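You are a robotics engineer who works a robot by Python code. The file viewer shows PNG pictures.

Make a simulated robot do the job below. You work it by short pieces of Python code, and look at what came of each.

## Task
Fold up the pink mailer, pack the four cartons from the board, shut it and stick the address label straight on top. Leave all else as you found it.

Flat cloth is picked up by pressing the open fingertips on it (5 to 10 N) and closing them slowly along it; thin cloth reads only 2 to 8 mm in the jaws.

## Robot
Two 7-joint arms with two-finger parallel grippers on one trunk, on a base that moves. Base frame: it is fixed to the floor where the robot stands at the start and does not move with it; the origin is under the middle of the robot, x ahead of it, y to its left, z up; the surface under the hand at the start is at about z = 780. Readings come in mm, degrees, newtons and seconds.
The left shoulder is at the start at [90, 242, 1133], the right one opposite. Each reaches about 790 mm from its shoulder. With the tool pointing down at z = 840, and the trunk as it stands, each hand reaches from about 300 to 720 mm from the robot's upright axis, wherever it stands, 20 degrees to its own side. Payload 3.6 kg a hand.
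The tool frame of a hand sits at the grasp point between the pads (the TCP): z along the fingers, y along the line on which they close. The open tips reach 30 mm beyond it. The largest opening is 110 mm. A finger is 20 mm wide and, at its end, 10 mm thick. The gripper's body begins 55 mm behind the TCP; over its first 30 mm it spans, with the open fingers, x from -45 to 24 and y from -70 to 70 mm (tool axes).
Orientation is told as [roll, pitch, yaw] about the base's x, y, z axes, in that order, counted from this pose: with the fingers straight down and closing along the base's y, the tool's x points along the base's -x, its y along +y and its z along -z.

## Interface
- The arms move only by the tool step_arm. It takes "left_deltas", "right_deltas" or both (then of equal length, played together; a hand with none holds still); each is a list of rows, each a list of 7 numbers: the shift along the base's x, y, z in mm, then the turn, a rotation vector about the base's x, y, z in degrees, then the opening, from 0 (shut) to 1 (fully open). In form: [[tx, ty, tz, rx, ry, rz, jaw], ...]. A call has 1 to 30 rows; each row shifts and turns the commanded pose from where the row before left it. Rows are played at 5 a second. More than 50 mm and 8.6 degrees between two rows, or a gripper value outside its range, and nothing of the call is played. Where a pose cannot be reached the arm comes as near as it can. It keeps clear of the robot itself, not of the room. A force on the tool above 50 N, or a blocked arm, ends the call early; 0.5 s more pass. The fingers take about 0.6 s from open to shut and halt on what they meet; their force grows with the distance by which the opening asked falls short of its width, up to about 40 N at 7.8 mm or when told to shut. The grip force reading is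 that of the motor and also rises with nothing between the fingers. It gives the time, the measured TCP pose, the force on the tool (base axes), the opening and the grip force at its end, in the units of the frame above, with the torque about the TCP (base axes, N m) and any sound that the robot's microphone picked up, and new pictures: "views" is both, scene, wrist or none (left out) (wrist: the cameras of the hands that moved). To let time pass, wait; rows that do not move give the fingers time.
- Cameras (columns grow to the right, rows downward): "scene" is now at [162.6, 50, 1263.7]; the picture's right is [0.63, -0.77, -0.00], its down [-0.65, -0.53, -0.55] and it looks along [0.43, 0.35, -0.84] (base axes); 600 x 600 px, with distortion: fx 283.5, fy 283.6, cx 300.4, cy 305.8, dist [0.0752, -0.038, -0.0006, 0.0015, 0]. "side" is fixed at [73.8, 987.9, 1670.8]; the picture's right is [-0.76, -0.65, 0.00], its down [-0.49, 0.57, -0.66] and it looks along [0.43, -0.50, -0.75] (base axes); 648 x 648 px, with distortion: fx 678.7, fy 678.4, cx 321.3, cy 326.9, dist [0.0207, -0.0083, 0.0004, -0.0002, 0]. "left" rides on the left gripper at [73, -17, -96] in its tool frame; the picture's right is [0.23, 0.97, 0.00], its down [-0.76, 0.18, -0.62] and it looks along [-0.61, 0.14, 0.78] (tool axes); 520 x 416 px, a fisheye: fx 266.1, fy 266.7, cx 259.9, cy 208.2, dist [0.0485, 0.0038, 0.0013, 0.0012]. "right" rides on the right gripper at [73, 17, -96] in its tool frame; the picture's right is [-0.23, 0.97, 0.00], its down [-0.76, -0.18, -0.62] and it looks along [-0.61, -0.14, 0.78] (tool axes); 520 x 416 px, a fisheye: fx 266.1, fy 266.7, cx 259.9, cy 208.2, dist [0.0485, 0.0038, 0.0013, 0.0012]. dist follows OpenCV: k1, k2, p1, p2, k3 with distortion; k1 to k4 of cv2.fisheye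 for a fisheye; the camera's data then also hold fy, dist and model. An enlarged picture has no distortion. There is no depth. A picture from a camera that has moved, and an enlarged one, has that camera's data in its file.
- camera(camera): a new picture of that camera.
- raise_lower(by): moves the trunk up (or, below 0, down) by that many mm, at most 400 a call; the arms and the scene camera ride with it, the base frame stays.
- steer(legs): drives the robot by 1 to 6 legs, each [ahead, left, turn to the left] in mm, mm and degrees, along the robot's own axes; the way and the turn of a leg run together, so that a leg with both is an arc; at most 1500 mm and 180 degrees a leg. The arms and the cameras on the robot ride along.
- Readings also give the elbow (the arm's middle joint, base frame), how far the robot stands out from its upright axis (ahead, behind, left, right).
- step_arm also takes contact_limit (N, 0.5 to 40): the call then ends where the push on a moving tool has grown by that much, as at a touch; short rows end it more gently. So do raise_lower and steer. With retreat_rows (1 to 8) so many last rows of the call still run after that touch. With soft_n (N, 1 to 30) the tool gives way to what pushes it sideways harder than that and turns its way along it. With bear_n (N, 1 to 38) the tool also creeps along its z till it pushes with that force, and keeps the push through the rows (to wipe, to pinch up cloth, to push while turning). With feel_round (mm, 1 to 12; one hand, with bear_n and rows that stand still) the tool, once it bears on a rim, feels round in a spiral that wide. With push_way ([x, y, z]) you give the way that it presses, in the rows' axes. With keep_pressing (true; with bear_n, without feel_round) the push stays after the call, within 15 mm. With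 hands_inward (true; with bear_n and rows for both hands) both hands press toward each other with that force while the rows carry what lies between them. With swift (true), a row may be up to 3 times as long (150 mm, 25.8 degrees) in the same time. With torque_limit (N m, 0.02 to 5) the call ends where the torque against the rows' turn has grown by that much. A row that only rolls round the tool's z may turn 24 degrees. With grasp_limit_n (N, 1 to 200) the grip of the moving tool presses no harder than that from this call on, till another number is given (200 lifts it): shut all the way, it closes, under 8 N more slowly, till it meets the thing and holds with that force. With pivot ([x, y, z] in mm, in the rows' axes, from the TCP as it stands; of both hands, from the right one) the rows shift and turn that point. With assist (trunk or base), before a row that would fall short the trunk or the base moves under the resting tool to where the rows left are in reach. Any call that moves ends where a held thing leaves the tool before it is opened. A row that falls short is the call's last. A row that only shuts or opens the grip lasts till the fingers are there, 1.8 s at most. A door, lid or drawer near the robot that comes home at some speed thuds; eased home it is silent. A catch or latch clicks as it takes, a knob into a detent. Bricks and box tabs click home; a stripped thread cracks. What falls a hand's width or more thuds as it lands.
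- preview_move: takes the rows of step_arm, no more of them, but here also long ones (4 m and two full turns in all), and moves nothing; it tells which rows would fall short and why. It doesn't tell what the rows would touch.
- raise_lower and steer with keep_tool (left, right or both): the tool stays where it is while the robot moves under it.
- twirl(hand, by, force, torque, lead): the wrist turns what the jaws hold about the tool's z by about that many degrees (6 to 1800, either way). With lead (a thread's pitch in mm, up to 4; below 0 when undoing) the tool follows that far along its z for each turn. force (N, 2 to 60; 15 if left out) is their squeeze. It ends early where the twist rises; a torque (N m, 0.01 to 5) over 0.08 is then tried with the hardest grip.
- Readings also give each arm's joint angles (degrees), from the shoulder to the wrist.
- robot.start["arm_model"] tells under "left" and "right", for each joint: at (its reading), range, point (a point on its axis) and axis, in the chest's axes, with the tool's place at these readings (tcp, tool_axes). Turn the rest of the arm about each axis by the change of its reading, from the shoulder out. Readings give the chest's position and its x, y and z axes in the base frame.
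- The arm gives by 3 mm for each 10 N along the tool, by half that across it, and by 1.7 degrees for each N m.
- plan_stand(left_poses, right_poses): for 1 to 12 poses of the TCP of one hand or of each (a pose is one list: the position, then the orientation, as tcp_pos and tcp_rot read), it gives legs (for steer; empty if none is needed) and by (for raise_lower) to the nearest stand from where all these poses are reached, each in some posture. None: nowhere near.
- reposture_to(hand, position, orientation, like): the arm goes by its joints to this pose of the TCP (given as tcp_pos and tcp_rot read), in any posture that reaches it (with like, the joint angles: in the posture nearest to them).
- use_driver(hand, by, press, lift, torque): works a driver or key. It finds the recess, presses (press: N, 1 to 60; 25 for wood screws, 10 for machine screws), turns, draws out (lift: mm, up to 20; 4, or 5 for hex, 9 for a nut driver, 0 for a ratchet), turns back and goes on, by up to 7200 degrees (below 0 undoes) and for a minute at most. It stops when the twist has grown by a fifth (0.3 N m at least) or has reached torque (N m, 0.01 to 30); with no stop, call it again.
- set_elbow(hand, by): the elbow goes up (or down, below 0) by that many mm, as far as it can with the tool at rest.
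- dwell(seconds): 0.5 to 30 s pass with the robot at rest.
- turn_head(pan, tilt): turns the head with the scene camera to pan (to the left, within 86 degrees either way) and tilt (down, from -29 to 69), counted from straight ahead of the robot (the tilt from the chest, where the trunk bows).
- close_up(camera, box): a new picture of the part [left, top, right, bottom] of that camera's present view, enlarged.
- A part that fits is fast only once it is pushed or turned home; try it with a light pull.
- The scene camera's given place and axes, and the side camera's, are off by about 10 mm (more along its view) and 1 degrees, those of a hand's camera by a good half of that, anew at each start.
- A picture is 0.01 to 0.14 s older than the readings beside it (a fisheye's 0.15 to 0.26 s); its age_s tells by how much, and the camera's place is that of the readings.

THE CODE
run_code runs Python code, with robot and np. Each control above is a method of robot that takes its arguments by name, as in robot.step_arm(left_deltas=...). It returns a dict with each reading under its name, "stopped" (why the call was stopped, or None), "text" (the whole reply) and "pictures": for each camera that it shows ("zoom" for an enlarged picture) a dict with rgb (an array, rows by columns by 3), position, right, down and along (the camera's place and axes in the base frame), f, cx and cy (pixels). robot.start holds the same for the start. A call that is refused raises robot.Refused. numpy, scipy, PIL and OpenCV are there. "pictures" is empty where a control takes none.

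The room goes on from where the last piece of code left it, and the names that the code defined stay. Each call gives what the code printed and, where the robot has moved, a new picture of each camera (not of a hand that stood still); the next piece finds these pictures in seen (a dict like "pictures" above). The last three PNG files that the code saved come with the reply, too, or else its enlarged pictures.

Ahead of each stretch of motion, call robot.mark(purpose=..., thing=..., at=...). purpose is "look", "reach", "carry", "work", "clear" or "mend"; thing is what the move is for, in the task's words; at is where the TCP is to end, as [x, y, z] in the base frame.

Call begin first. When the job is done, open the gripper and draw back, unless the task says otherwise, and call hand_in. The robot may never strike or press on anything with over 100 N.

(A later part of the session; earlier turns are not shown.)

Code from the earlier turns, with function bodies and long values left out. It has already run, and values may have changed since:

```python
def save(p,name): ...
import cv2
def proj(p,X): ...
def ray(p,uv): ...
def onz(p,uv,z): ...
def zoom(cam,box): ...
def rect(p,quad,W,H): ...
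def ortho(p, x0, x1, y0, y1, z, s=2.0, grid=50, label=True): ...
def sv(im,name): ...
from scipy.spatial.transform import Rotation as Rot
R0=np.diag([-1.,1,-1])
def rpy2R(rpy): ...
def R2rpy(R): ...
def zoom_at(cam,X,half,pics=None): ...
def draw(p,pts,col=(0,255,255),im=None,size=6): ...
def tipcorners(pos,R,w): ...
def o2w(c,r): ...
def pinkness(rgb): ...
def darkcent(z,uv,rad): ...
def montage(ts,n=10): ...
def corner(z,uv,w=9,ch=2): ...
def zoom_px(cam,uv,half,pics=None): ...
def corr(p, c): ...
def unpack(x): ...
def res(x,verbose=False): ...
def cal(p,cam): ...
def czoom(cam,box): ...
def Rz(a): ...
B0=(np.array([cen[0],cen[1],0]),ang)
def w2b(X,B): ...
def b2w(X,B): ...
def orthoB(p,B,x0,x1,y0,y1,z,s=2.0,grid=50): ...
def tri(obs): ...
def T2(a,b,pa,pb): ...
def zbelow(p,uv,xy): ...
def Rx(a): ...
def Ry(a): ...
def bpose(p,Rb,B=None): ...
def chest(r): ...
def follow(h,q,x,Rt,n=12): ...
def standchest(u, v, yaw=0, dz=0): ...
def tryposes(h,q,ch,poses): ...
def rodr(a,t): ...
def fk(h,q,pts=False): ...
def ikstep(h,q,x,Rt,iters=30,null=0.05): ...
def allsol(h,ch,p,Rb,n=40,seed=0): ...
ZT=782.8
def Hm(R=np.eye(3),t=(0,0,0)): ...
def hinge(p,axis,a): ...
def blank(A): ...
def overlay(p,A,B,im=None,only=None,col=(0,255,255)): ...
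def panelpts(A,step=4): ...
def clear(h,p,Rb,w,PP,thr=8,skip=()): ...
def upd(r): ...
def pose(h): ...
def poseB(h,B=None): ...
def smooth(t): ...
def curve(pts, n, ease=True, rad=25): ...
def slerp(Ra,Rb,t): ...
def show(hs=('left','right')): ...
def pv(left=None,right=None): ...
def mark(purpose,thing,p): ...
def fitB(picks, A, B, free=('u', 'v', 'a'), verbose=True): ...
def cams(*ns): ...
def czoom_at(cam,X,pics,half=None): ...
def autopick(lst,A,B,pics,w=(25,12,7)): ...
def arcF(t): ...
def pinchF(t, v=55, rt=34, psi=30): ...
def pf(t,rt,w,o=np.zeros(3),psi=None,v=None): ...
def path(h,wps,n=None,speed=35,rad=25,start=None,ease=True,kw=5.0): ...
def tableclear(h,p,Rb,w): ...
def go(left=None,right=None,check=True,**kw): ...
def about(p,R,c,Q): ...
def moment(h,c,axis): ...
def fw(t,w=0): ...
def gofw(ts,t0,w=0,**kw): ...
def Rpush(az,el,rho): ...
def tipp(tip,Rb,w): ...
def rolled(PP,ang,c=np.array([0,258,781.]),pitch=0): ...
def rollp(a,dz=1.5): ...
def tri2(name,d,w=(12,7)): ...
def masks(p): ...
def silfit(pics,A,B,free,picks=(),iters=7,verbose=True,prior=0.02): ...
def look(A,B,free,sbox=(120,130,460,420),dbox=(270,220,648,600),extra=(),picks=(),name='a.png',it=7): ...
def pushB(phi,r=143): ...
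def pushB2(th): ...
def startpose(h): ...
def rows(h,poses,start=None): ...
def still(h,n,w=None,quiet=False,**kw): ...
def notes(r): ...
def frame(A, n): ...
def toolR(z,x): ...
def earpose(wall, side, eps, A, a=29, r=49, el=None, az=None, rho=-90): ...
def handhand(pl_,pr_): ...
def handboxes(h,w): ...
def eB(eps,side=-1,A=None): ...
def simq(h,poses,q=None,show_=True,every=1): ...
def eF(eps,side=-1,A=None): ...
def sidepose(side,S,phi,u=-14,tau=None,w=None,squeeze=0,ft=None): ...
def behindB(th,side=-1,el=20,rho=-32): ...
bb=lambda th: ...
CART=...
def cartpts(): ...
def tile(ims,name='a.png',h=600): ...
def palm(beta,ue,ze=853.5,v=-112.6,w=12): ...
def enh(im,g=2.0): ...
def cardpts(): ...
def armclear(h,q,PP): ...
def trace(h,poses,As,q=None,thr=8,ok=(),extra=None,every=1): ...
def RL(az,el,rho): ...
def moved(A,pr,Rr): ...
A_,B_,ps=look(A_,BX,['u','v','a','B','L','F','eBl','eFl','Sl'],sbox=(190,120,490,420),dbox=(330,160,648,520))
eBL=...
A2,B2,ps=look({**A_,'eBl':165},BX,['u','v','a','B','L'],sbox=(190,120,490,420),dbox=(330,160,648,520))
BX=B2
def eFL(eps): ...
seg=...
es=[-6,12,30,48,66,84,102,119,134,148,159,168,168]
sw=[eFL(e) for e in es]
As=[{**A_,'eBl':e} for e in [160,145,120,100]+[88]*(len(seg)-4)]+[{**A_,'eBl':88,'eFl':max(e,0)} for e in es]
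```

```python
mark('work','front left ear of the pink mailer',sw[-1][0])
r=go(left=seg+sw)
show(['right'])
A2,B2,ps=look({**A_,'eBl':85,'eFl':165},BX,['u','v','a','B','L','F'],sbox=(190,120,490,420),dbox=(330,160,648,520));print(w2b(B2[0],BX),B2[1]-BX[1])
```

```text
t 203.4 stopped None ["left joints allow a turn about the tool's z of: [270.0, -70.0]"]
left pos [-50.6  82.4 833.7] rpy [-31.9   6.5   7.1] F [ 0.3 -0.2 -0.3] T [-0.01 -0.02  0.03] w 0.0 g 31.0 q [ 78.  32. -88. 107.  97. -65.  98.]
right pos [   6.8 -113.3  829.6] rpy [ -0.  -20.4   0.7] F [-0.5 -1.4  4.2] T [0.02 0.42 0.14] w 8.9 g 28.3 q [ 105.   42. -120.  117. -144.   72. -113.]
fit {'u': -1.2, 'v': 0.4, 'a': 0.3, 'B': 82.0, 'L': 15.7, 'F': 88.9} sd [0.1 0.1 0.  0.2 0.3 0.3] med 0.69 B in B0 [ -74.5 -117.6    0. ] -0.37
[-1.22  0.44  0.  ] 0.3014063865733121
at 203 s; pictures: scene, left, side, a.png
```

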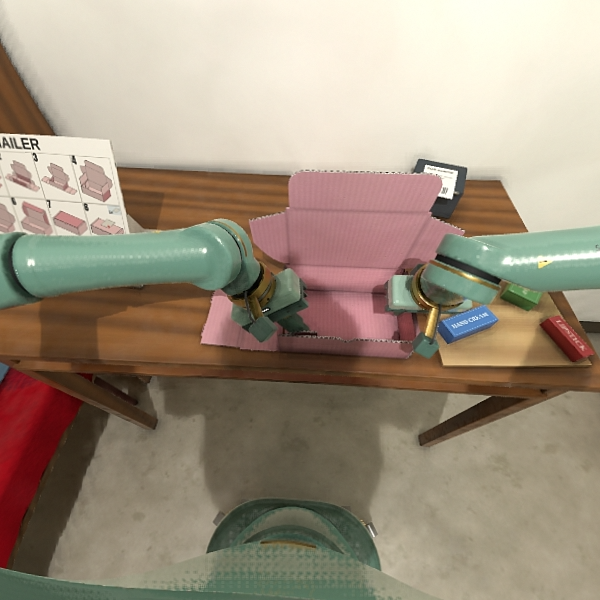

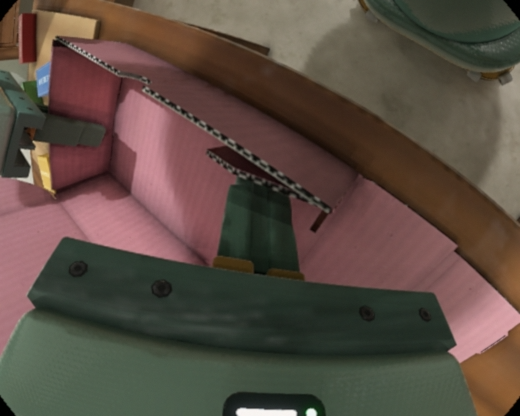

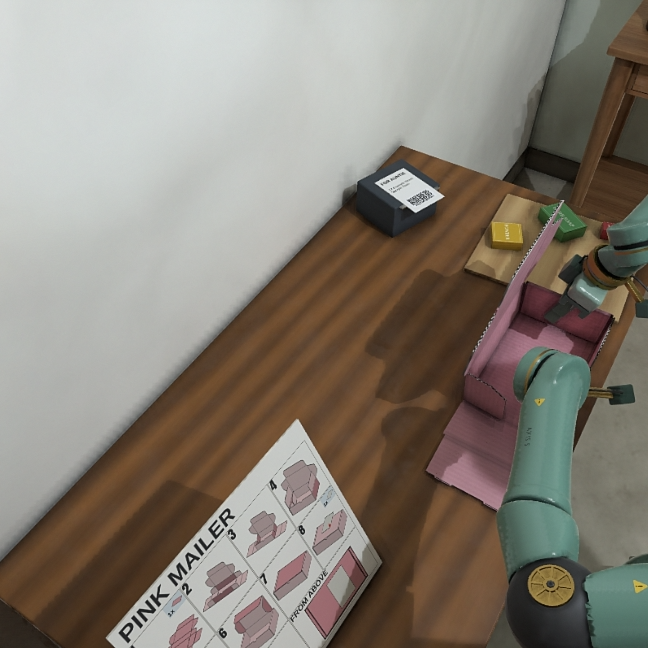

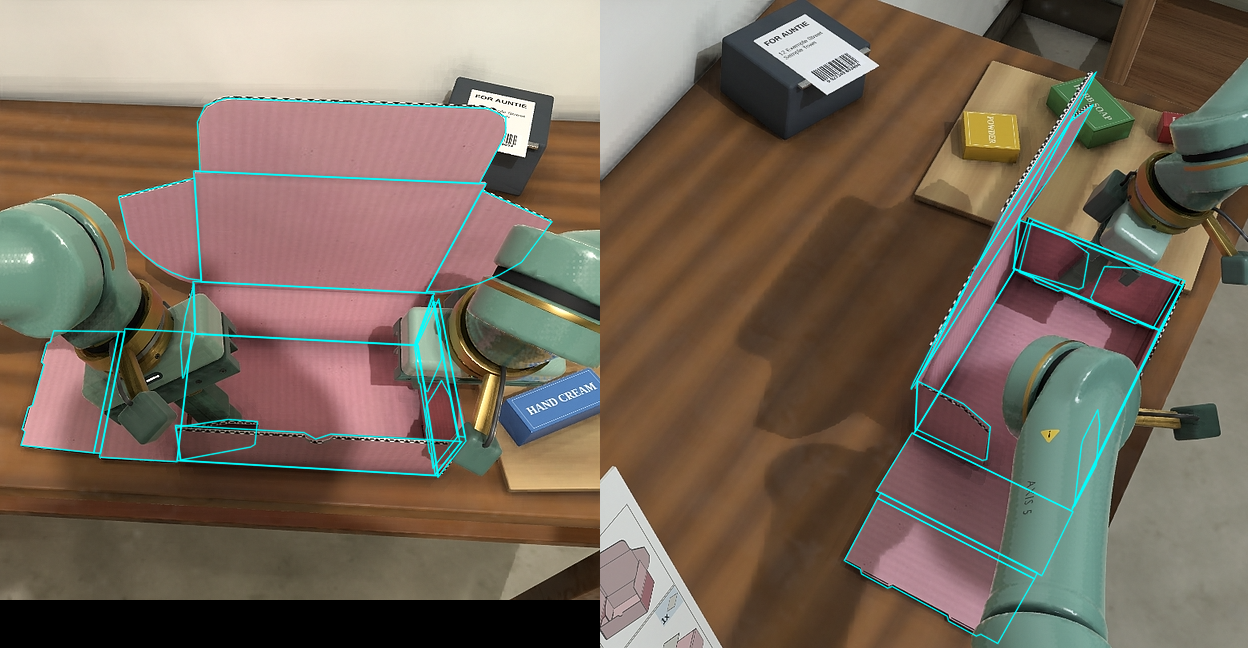

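```python
BX=B2;A_=dict(A2);A_.update(eFl=87,eBl=85)
pG,RG=poseB('right');pG=pG-np.array([0,0,0.3]);cE=np.array([0,-116.5,780.])
def rollR(a): 
    p,R=about(pG,RG,cE,Rx(a));return (p+[0,0,0.1*a],R,0)
s0=sidepose(1,15,0,w=0)
seg=path('left',[tipp((-34,104,846),RL(-2,57,-10),0),tipp((-18,200,868),RL(2,52,-6),0),tipp((-14,290,842),s0[1],0),tipp((-14,286,806),s0[1],0),s0],n=14,rad=[30,45,30,20])
ra=np.r_[np.zeros(5),10*smooth(np.arange(1,7)/6),[10]*(len(seg)-11)]
PR=[rollR(a) for a in ra]
def rolledE(A,a): return {k:(v-cE)@Rx(a).T+cE+[0,0,0.1*a] for k,v in panelpts(A).items()}
As=[rolledE({**A_,'eFl':e},a) for a,e in zip(ra,[160,140,115,95]+[87]*20)]
q=trace('left',seg,As,thr=12);pv(left=seg,right=PR)
print(clear('right',*rollR(10)[:2],9,cartpts(),thr=40),tableclear('right',*rollR(10)[:2],9))
```

```text
0 [-45.  92. 843.] [ 78  34 -87 108  99 -65  97] [('eFl', 'tip+', 2.8), ('eFl', 'fin+', 6.9), ('eFl', 'tip-', 1.8), ('eFl', 'fin-', 4.8)] {} tb 
1 [-40. 104. 855.] [ 79  36 -86 109 101 -66  95] [('eFl', 'tip+', 1.0), ('eFl', 'fin+', 8.2), ('eFl', 'tip-', -1.0), ('eFl', 'fin-', 7.5)] {} tb 
2 [-35. 121. 867.] [ 80  39 -85 110 104 -67  93] [('eFl', 'tip+', 4.1), ('eFl', 'tip-', -0.7)] {} tb 
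3 [-30. 143. 876.] [ 80  43 -84 111 107 -67  89] [] {} tb 
4 [-26. 168. 881.] [ 79  47 -82 112 109 -67  84] [] {} tb 
5 [-22. 195. 886.] [ 78  52 -80 112 113 -66  79] [] {} tb 
6 [-20. 223. 886.] [ 76  56 -78 111 116 -66  71] [] {} tb 
7 [-18. 251. 881.] [ 72  60 -75 110 120 -64  61] [] {} tb 
8 [-17. 278. 873.] [ 69  64 -73 108 125 -63  50] [] {} tb 
9 [-16. 301. 865.] [ 64  66 -70 105 130 -62  39] [] {} tb 
10 [-16. 309. 843.] [ 61  65 -69 102 131 -61  34] [] {} tb 
11 [-16. 297. 828.] [ 60  63 -70 102 128 -59  34] [] {} tb 
12 [-16. 279. 827.] [ 60  61 -70 103 125 -58  38] [] {} tb 
13 [-16. 265. 827.] [ 60  60 -71 104 122 -57  40] [('Il', 'fin-', 8.0)] {} tb 
preview 14 every row is in reach
[('cream', 'fin-', 34.6)] (np.float64(16.2), 'tip-')
at 203 s; pictures: scene, side
```

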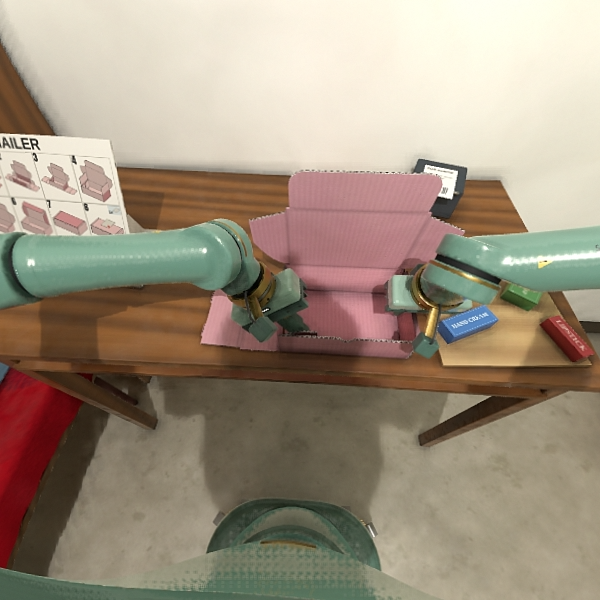

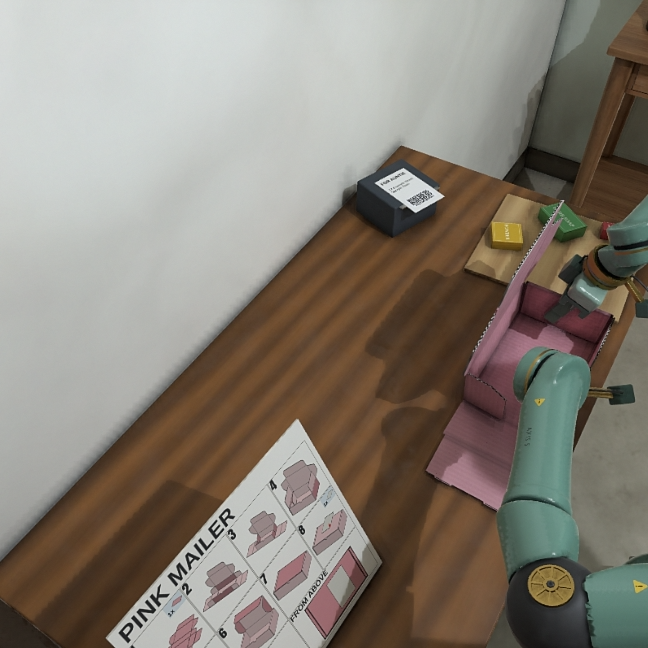

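```python
ra=ra*1.1;PR=[rollR(a) for a in ra]
mark('reach','left side panel of the pink mailer',seg[-1][0])
r=go(left=seg,right=PR)
tile([czoom('scene',(150,200,450,420))['rgb'],czoom('side',(400,280,648,528))['rgb']])
```

```text
t 206.8 stopped None ["left joints allow a turn about the tool's z of: [220.0, -170.0]", "right joints allow a turn about the tool's z of: [320.0, -80.0]"]
left pos [-13.9 265.6 827. ] rpy [-45.9  -2.6   3.3] F [-1.  -0.4 -0.8] T [ 0.04 -0.01 -0.02] w 0.0 g 30.9 q [ 65.  61. -76. 104. 123. -54.  40.]
right pos [   7.3 -121.8  829.8] rpy [ 11.7 -20.1  -4.2] F [-0.2 -0.1 -1.8] T [-0.1   0.03  0.01] w 8.9 g 28.6 q [ 102.   51. -116.  118. -139.   60. -114.]
at 207 s; pictures: scene, right, left, side, a.png
```

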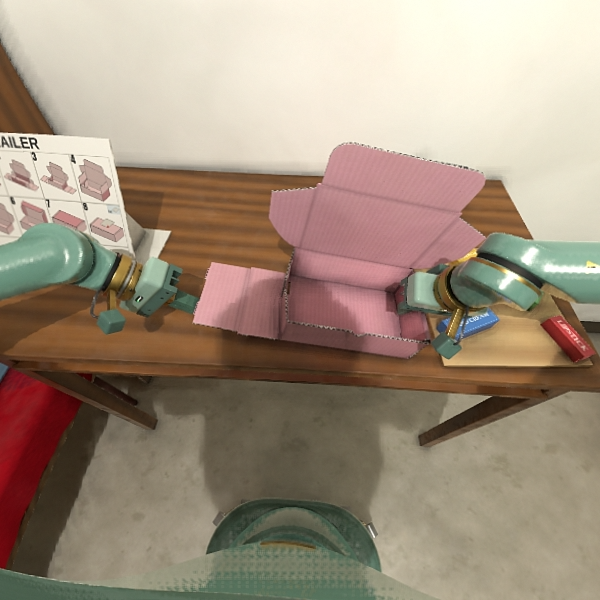

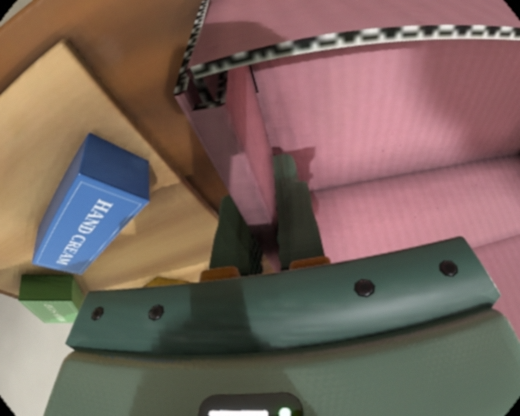

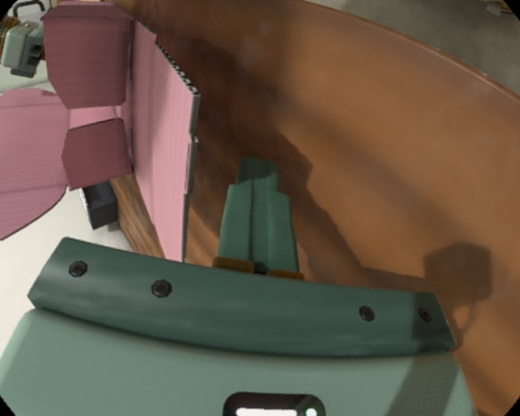

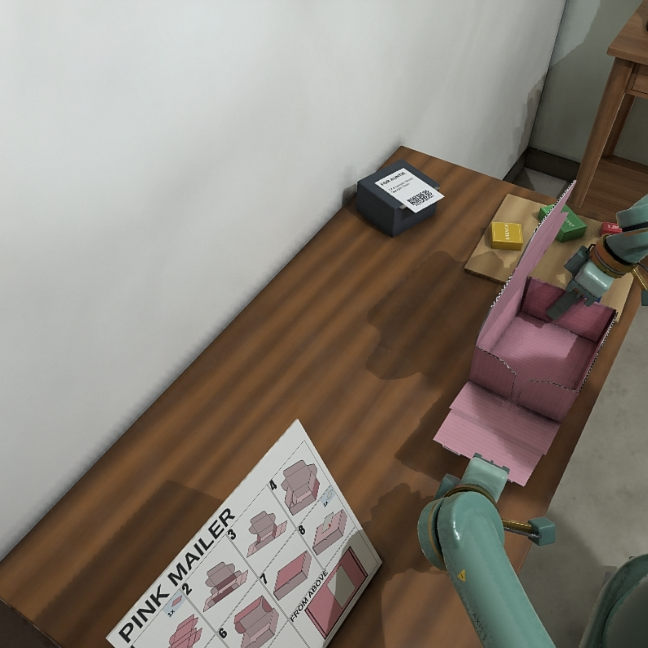

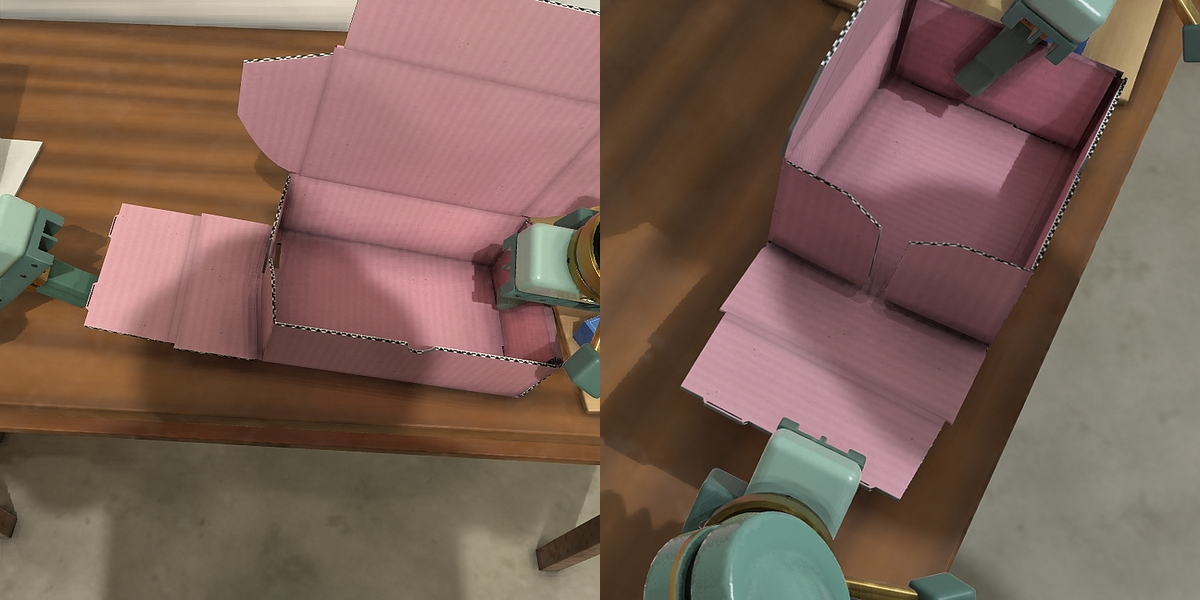

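```python
seqS=[(19,0),(24,0),(31,0),(40,0),(51,0),(62,0),(72,0)]
pl=[sidepose(1,*s,w=0) for s in seqS]+[sidepose(1,80,0,w=4.3),sidepose(1,87,0,w=10)]
seq=list(zip([8,22,36,50,64,78,90,102,114,126],[19.8,31.9,43.9,56,56,56,56,56,51.4,46.1]))
pl+=[sidepose(1,90,f,w=w) for f,w in seq]
PR=[rollR(a) for a in [10,7.5,4.5,2,0.5,0]]
As=[{**A_,'Sl':s[0]} for s in seqS]+[{**A_,'Sl':80},{**A_,'Sl':87}]+[{**A_,'Sl':90,'Ml':f/2,'Il':f/2} for f,w in seq]
q=trace('left',pl[6:],As[6:],ok=('Sl','Il','Ml','eFl'),thr=10,every=2)
print(handhand(pl[-1],(pG,RG,9)),handhand(pl[-5],(pG,RG,9)))
mark('work','left side wall of the pink mailer',pl[-1][0])
r=go(left=pl,right=PR)
p1=czoom('scene',(220,230,380,390));p2=czoom('side',(440,320,610,490));p3=czoom('left',(130,20,390,280))
tile([p1['rgb'],p2['rgb'],p3['rgb']],'a.png')
```

```text
0 [-17. 179. 921.] [ 86  50 -82 117 106 -69  85] [] {} tb 
2 [-18. 150. 927.] [ 90  43 -84 117 102 -74  96] [] {} tb 
4 [-19. 133. 919.] [ 89  40 -86 118  97 -75 101] [] {} tb 
6 [-20. 124. 900.] [ 87  38 -87 118  90 -74 105] [] {} tb 
8 [-21. 105. 883.] [ 85  34 -88 117  84 -75 109] [] {} tb 
10 [-21. 103. 865.] [ 84  31 -90 115  83 -78 111] [] {} tb 
12 [-21. 102. 852.] [ 86  27 -93 112  85 -86 115] [] {} tb 
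(112.7, 'rail', 'body') (112.6, 'tip-', 'rail')
t 211.1 stopped None ["left joints allow a turn about the tool's z of: [290.0, -50.0]", "right joints allow a turn about the tool's z of: [310.0, -80.0]"]
left pos [-22.4  98.5 854.5] rpy [-14.1 -13.8   3.2] F [-0.3 -0.2  4.2] T [-0.03  0.01  0.04] w 46.6 g 2.1 q [ 89.  26. -96. 112.  85. -83. 116.]
right pos [   7.9 -116.3  830. ] rpy [  0.  -20.6   0.6] F [ 0.  -2.7 -0.3] T [-0.08  0.07  0.08] w 8.9 g 28.5 q [ 105.   42. -120.  117. -144.   72. -113.]
at 211 s; pictures: scene, right, left, side, a.png
```

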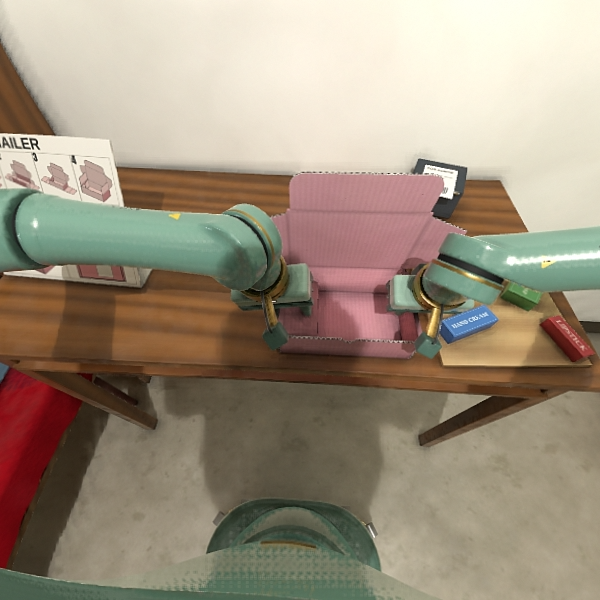

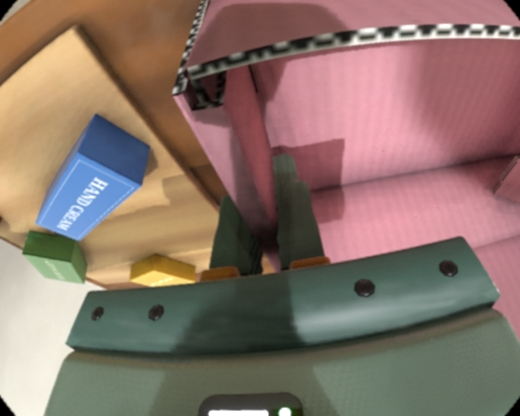

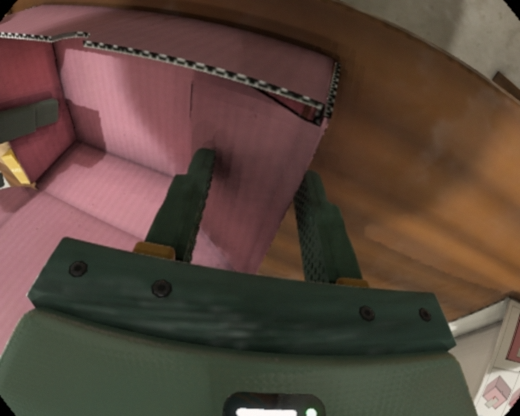

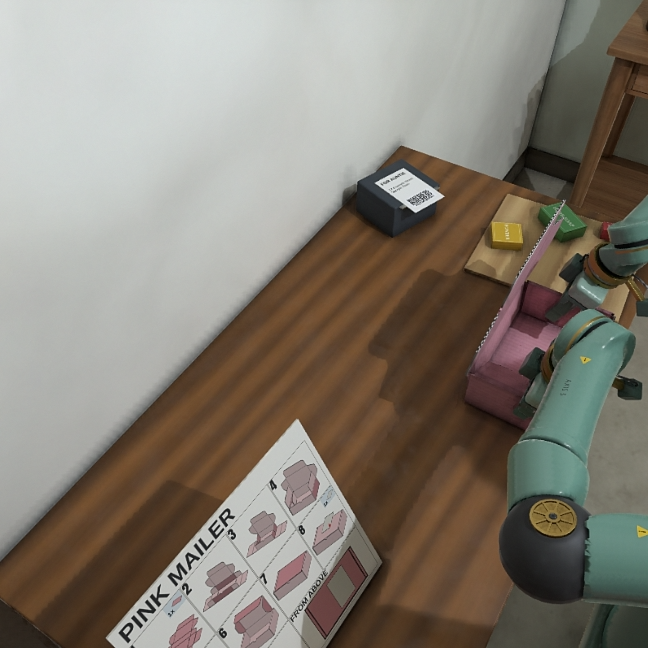

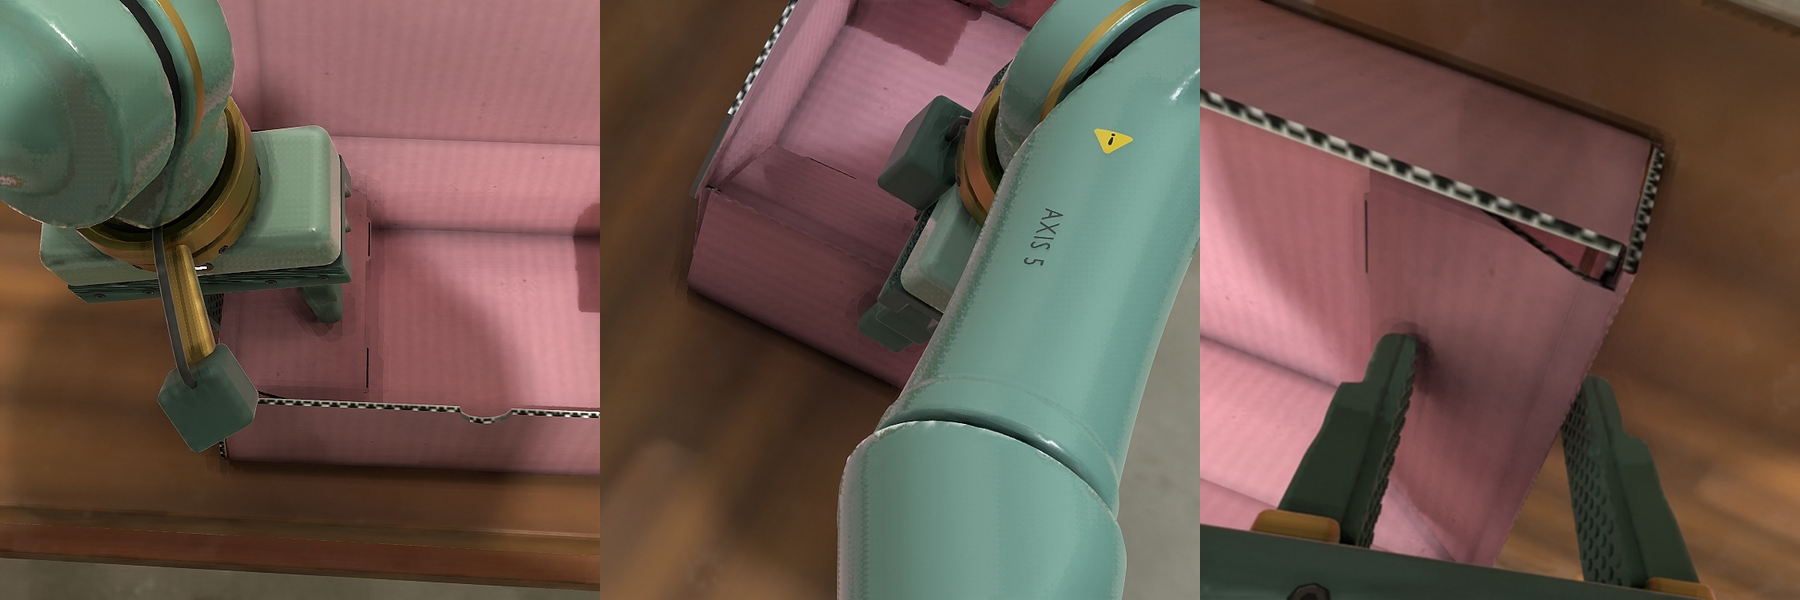

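```python
BX=(BX[0]+Rz(BX[1])@np.array([0.6,-2.0,0]),BX[1])
def sidepose2(side,phi,u,ft,rad,tau):
    s_=np.pi/2;f=np.radians(phi);t=np.radians(tau);d=np.array([-np.sin(t),-np.cos(t)]);l=np.array([-np.cos(t),np.sin(t)])
    ang=lambda a:np.array([np.cos(a),np.sin(a)])
    P2=np.array([115.3,0])+69.2*ang(s_)+6.3*ang(s_+f/2);nrm=ang(s_+f-np.pi/2)
    Cp=P2+rad*ang(s_+f)+1.15*nrm;w=max((116.6-Cp[0])/np.cos(t),0)
    c=Cp-w/2*l-10*np.sin(np.radians(ft))*d
    return tipp([u,side*c[0],781.2+c[1]],Rx(-side*tau)@Ry(-ft),w)
pl=[sidepose2(1,*a) for a in [(136,-10,17,48,11),(145,-3,21,51,8),(153,7,25,54,5),(160,17,28,56,2.5),(166,26,31,57,0.5)]]
def palmL(ze,roll,w,ct=112.2):
    Rb=Rx(roll)@Ry(-33);R=Rb@R0
    return (np.array([-32,ct,ze])-R@np.array([24,0,-55.]),Rb,w)
pl+=[palmL(857,1.5,17.5,110.0),palmL(856.5,3.5,14.2,111.6),palmL(856,5,11,112.6),palmL(856,5,11,112.6)]
for p in pl: print(p[0].round(1),(p[0]+30*(p[1]@R0)[:,2]).round(1),round(p[2],1))
q=trace('left',pl,[{**A_,'Sl':90,'Ml':f*0.42,'Il':f*0.58} for f in (136,145,153,160,166,172,177,180,180)],ok=('Sl','Il','Ml','eFl','eBl'),thr=5)
pv(left=pl)
```

```text
[-18.8 102.  846. ] [-10.   96.5 817.9] 42.1
[-13.8 102.2 839.8] [ -3.   98.3 812.1] 37.9
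[ -5.7 102.9 834.1] [  7.  100.5 807. ] 33.1
[  2.9 104.1 829.8] [ 17.  102.9 803.3] 27.8
[ 10.5 105.6 826.9] [ 26.  105.4 801.2] 22.5
[ 18.1 110.9 824. ] [ 34.4 111.5 798.8] 17.5
[ 18.1 113.6 823.5] [ 34.4 115.2 798.4] 14.2
[ 18.1 115.5 823.1] [ 34.4 117.7 798. ] 11
[ 18.1 115.5 823.1] [ 34.4 117.7 798. ] 11
0 [-19. 102. 846.] [ 88  25 -97 112  82 -86 119] [] {} tb 
1 [-14. 102. 840.] [ 88  23 -99 111  78 -89 123] [] {} tb 
2 [ -6. 103. 834.] [  88   21 -100  110   75  -93  125] [] {} tb 
3 [  3. 104. 830.] [  87   19 -101  109   72  -96  127] [] {} tb 
4 [ 11. 106. 827.] [  86   19 -102  108   70  -98  128] [] {} tb 
5 [ 18. 111. 824.] [  86   18 -102  107   68  -99  127] [('Sl', 'brk+', 4.3), ('Ml', 'rail', 3.9), ('Ml', 'brk+', 4.4), ('Il', 'rail', 3.6)] {} tb 
6 [ 18. 114. 824.] [  85   18 -102  106   69 -102  127] [('Sl', 'rail', 4.6), ('Sl', 'brk+', 4.3), ('Ml', 'rail', 3.5), ('Ml', 'brk+', 4.3), ('Ml', 'brk-', 4.4), ('Il', 'rail', 3.1), ('Il', 'brk-', 4.9)] {} tb 11.7
7 [ 18. 115. 823.] [  85   17 -102  106   70 -104  127] [('Sl', 'rail', 4.1), ('Sl', 'brk+', 3.6), ('Ml', 'rail', 3.0), ('Ml', 'brk+', 3.7), ('Ml', 'brk-', 1.7), ('Il', 'rail', 2.6), ('Il', 'tip-', -2.6), ('Il', 'brk-', 2.3)] {} tb 11.0
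8 [ 18. 115. 823.] [  85   17 -101  106   70 -104  127] [('Sl', 'rail', 4.1), ('Sl', 'brk+', 3.6), ('Ml', 'rail', 3.0), ('Ml', 'brk+', 3.7), ('Ml', 'brk-', 1.7), ('Il', 'rail', 2.6), ('Il', 'tip-', -2.6), ('Il', 'brk-', 2.3)] {} tb 11.0
preview 9 every row is in reach
at 211 s; pictures: scene, side
```

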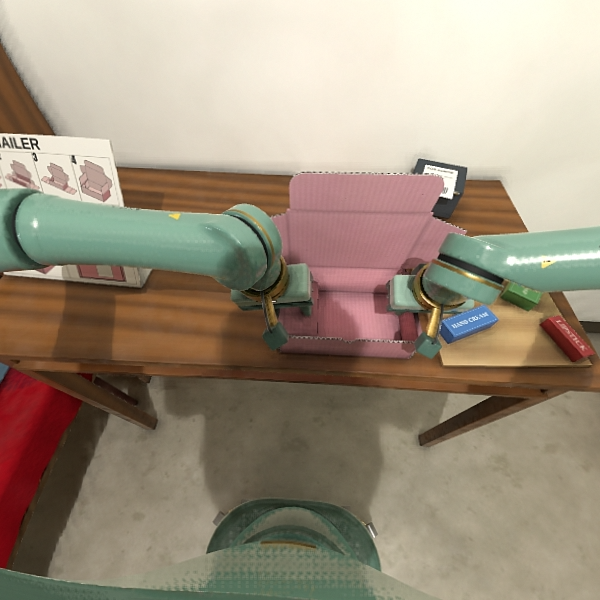

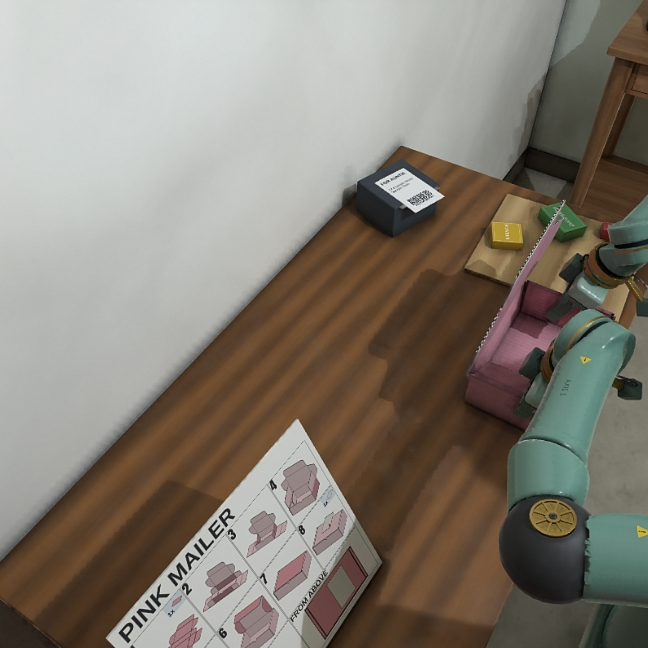

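```python
pl2=pl+[palmL(ze,5,11,112.6) for ze in (852.5,849,846,846)]
mark('work','left side wall of the pink mailer',pl[-1][0])
r=go(left=pl2,grasp_limit_n=25);show(['right'])
p1=czoom('scene',(250,260,370,380));p2=czoom('side',(440,320,610,490));p3=czoom('left',(200,170,360,300))
tile([enh(p1['rgb']),p2['rgb'],enh(p3['rgb'])],'a.png')
```

```text
t 214.0 stopped None ["left joints allow a turn about the tool's z of: [310.0, -100.0]", 'heard: click, click']
left pos [ 15.6 113.9 822.8] rpy [  4.4 -33.3  -3.8] F [-3.1 -4.9 21.3] T [-0.76  0.05 -0.66] w 14.0 g 13.6 q [  88.   17. -106.  107.   69.  -98.  128.]
right pos [   8.1 -112.   830. ] rpy [ -0.8 -20.2  -0.6] F [ 7.2  3.9 -2.3] T [-0.5   0.52 -0.83] w 10.0 g 32.2 q [ 105.   41. -120.  116. -143.   74. -112.]
at 214 s; pictures: scene, left, side, a.png
```

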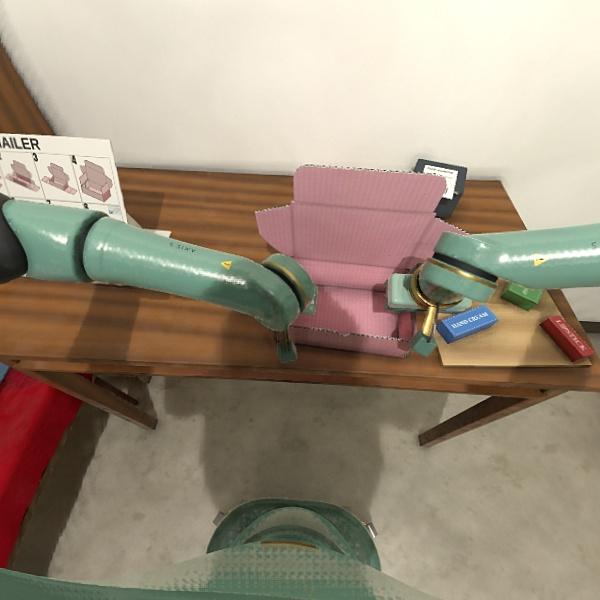

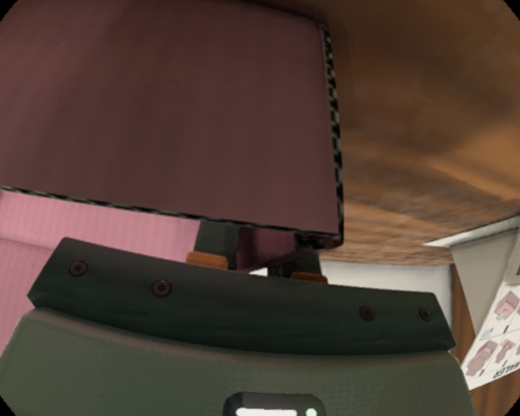

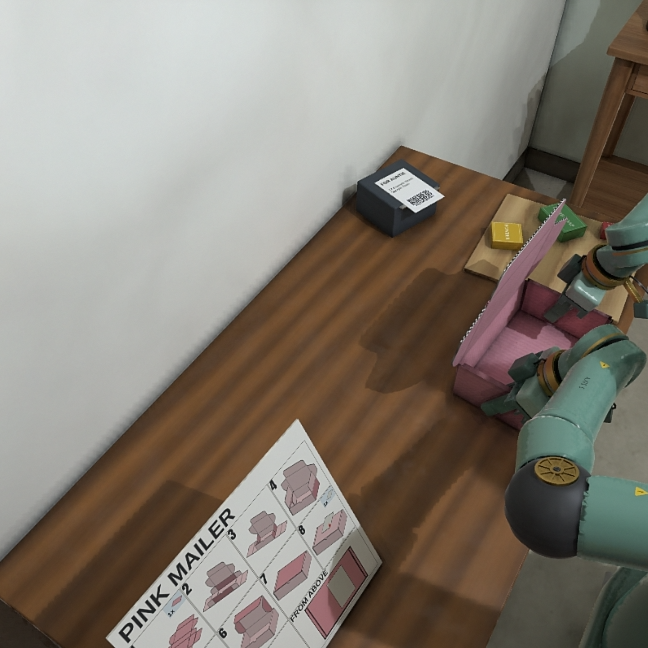

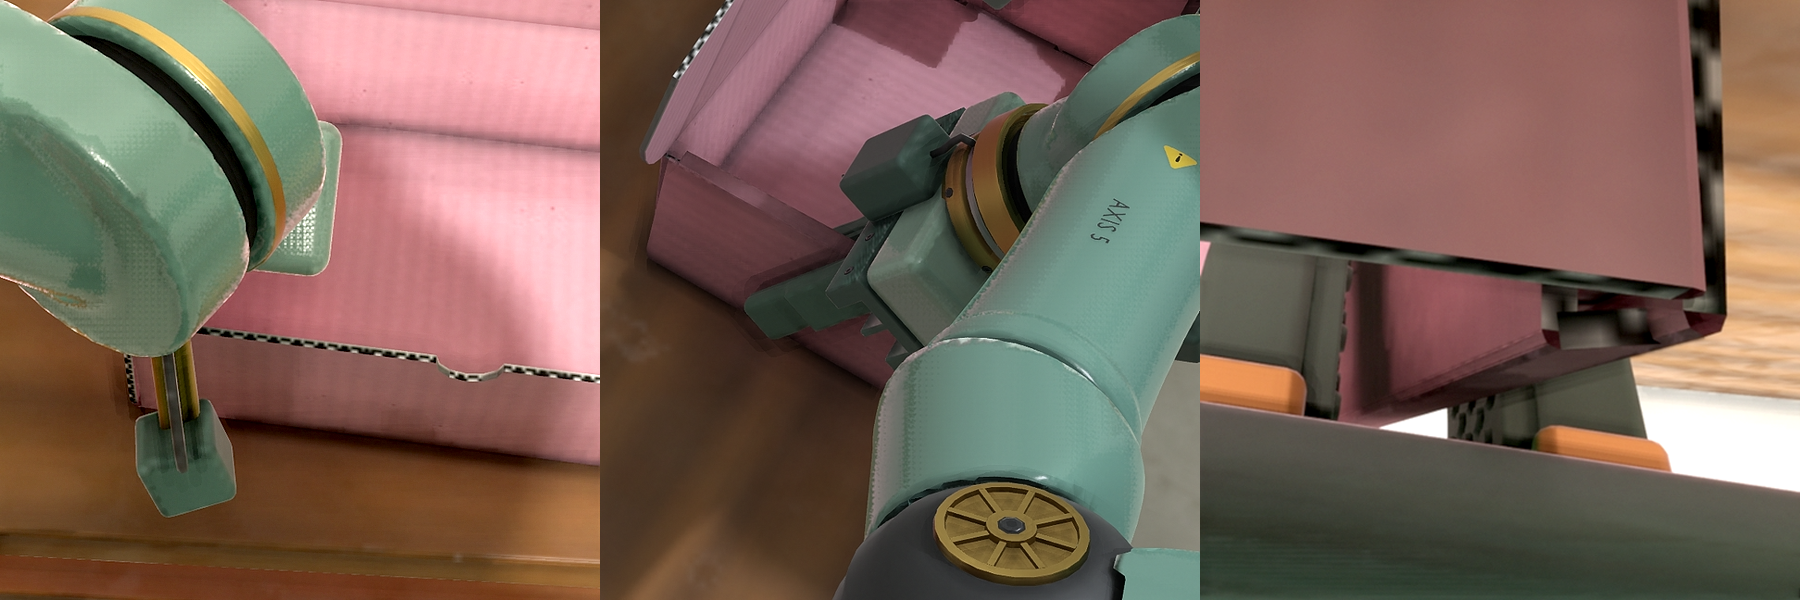

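```python
def cartover(p,C=None,col=(0,255,255)):
    im=np.ascontiguousarray(p['rgb']).astype(np.uint8)
    for k,c in (C or CART).items():
        c=np.array(c);b=c.copy();b[:,2]=786.5
        for P_ in (c,): cv2.polylines(im,[np.round(proj(p,P_)*16).astype(np.int32)],True,col,1,cv2.LINE_AA,4)
        for i in range(4): cv2.polylines(im,[np.round(proj(p,np.array([c[i],b[i]]))*16).astype(np.int32)],False,col,1,cv2.LINE_AA,4)
    return im
pa=czoom('side',(470,180,640,350));pb=czoom('scene',(420,230,600,410));pc=czoom('right',(0,90,220,310))
tile([cartover(pa),cartover(pb),cartover(pc)])
for k,c in CART.items(): print(k,w2b(np.array(c),B0).round(1).tolist())
```

```text
cream [[-83.8, -291.6, 814.5], [-43.5, -376.7, 814.5], [-75.4, -392.1, 814.5], [-115.4, -307.1, 814.5]]
lip [[-63.6, -481.7, 808.8], [-56.0, -503.9, 808.8], [-129.2, -529.7, 808.8], [-137.1, -507.3, 808.8]]
pow [[100.8, -346.0, 806.0], [124.9, -396.1, 806.0], [74.8, -419.8, 806.0], [51.7, -370.3, 806.0]]
soap [[-5.1, -431.3, 811.5], [59.2, -478.7, 811.5], [28.8, -519.3, 811.5], [-35.7, -472.8, 811.5]]
at 214 s; pictures: a.png
```

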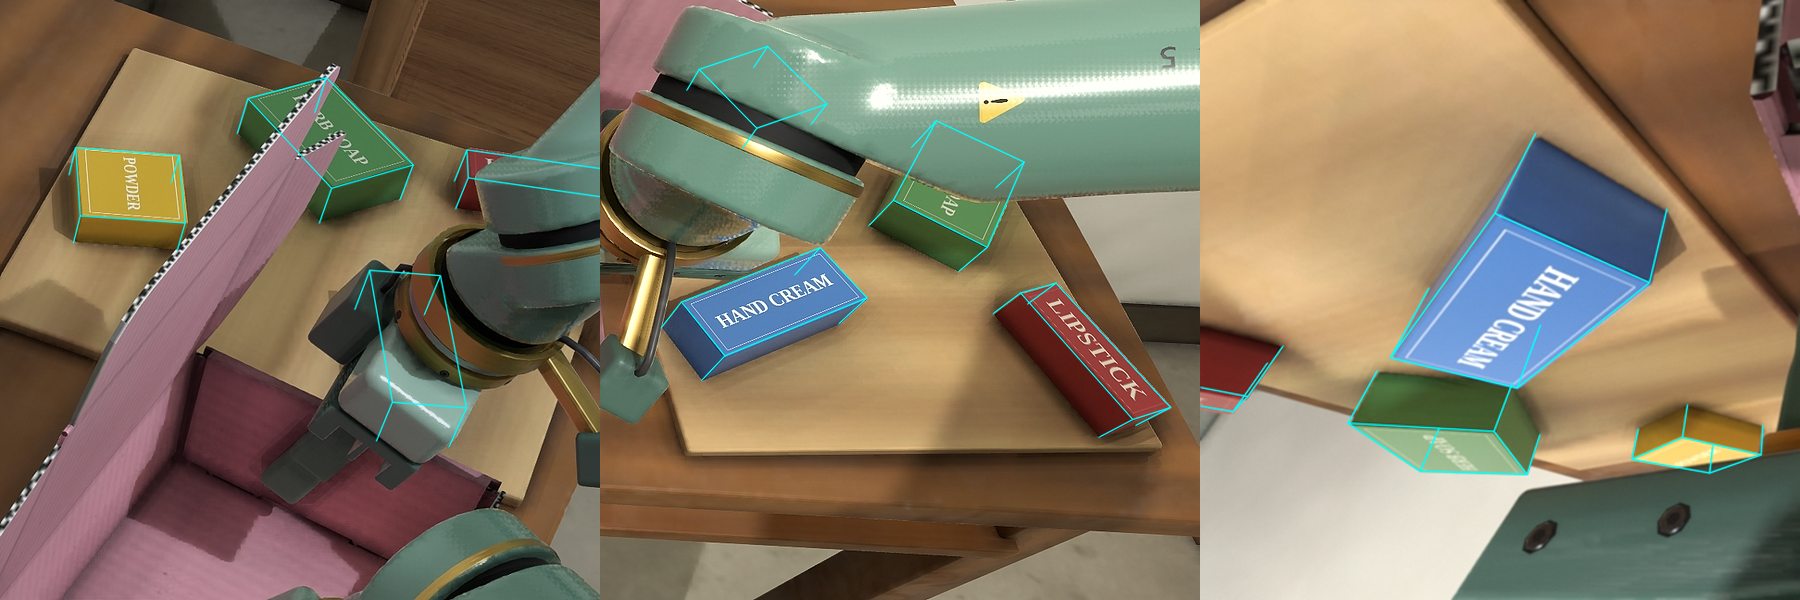

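```python
A_.update(Sl=90,Ml=82,Il=98,Sr=90,Mr=82,Ir=98,eBl=90,eFl=90,eBr=90,eFr=90,T=0)
def tuckpose(A,side=1,d=24,v=72,el=27,w=0,back=0):
    f,Rm=frame(A,'T');tip=np.array([279.5+d,side*v,781.2])
    # flat-blank axes: +u along the tuck, +z its inner face
    z=np.array([-np.sin(np.radians(el)),-side*np.cos(np.radians(el)),0]);x=np.array([np.cos(np.radians(el)),-side*np.sin(np.radians(el)),0]);y=np.cross(z,x)
    R=Rm@np.stack([x,y,z],1);return tipp(f(tip-back*z+[0,0,ZT-781.2-0.0]),R@R0.T,w)
print(ZT, frame(A_,'T')[0]([303.5,72,ZT]), frame(A_,'T')[0]([303.5,72,ZT-2.3]))
pl0,Rl0=poseB('left')
pre=tuckpose(A_,back=75,w=34);print(pre[0],Rot.from_matrix(pre[1]).as_euler('xyz',degrees=True))
st=(pl0+[0,1.5,0],Ry(-33),14)
seg=[(pl0+[0,1,1],Rx(2)@Ry(-33),30),(pl0+[-2,1,10],Ry(-32),30)]
seg+=path('left',[tipp((5,116,868),Ry(-27),30),tipp((-5,150,960),slerp(Ry(-27),pre[1],0.5),34),pre],n=14,rad=[30,60],start=seg[-1])
q=trace('left',seg,[A_]*len(seg),thr=14,ok=('Sl','Il','Ml','eFl','eBl'));pv(left=seg)
q=trace('left',[tuckpose({**A_,'L':7.5,'T':t},w=2.3) for t in (0,30,60,90,112)],[{**A_,'L':7.5,'T':t} for t in (0,30,60,90,112)],thr=14,ok=('T',),q=q)
```

```text
782.8 [  59.09   72.   1012.  ] [  61.37   72.   1012.31]
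[  52.69  165.56 1059.24] [-16.63  62.    75.23]
0 [ 16. 115. 824.] [  88   18 -104  107   69  -98  128] [('base', 'tip-', 9.7), ('F', 'cam', 12.8), ('eFl', 'rail', 9.8), ('Sl', 'rail', 4.8), ('Sl', 'cam', 12.4), ('Ml', 'rail', 4.6), ('Ml', 'brk+', 13.8), ('Ml', 'brk-', 10.2), ('Il', 'rail', 4.2), ('Il', 'brk-', 10.6)] {} tb 
1 [ 14. 115. 833.] [  87   20 -102  109   70  -98  128] [] {} tb 
2 [  7. 115. 850.] [  89   20 -100  111   74 -100  128] [] {} tb 
3 [ -0. 116. 872.] [  92   21  -99  113   80 -103  129] [] {} tb 
4 [ -6. 120. 898.] [  95   22  -97  116   87 -105  130] [] {} tb 
5 [ -8. 124. 907.] [  95   24  -94  116   90 -103  130] [] {} tb 
6 [ -8. 127. 916.] [  95   26  -92  116   94 -101  130] [] {} tb 
7 [ -8. 132. 925.] [ 95  29 -89 115  98 -98 131] [] {} tb 
8 [ -8. 138. 937.] [ 96  32 -87 115 102 -95 131] [] {} tb 
9 [ -7. 144. 949.] [ 96  34 -85 114 107 -92 131] [] {} tb 
10 [ -6. 150. 961.] [ 95  37 -82 113 111 -90 131] [] {} tb 
11 [ -3. 155. 973.] [ 95  39 -81 111 116 -87 131] [] {} tb 
12 [  0. 159. 985.] [ 94  41 -79 109 120 -84 131] [] {} tb 
13 [  5. 161. 996.] [ 94  43 -77 107 124 -82 132] [] {} tb 
14 [  11.  163. 1007.] [ 93  44 -76 105 128 -79 132] [] {} tb 
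15 [  18.  164. 1017.] [ 92  45 -74 103 131 -77 133] [] {} tb 
16 [  26.  165. 1026.] [ 91  45 -73 102 134 -74 134] [] {} tb 
17 [  32.  165. 1034.] [ 90  46 -72 100 137 -72 135] [] {} tb 
18 [  39.  165. 1042.] [ 89  46 -71  99 138 -69 137] [] {} tb 
19 [  44.  165. 1049.] [ 88  46 -70  98 140 -67 138] [] {} tb 
20 [  49.  165. 1055.] [ 87  46 -69  98 141 -65 139] [] {} tb 
21 [  53.  166. 1059.] [ 86  47 -68  98 141 -63 140] [] {} tb 
preview 22 every row is in reach
0 [  82.   99. 1027.] [ 86  33 -71  84 141 -64 144] [] {} tb 
1 [  64.   99. 1022.] [ 80  39 -69 102 114 -44 129] [] {} tb 
2 [  50.   99. 1008.] [ 69  43 -66 112  86 -26 114] [] {} tb 
3 [ 45.  99. 989.] [ 65  44 -72 111  73  -1  81] [] {} tb 
4 [ 48.  99. 975.] [ 69  42 -85 104  52  23  71] [('L', 'tip+', 9.5), ('dl', 'rail', 13.8)] {} tb
at 214 s; pictures: scene, side
```

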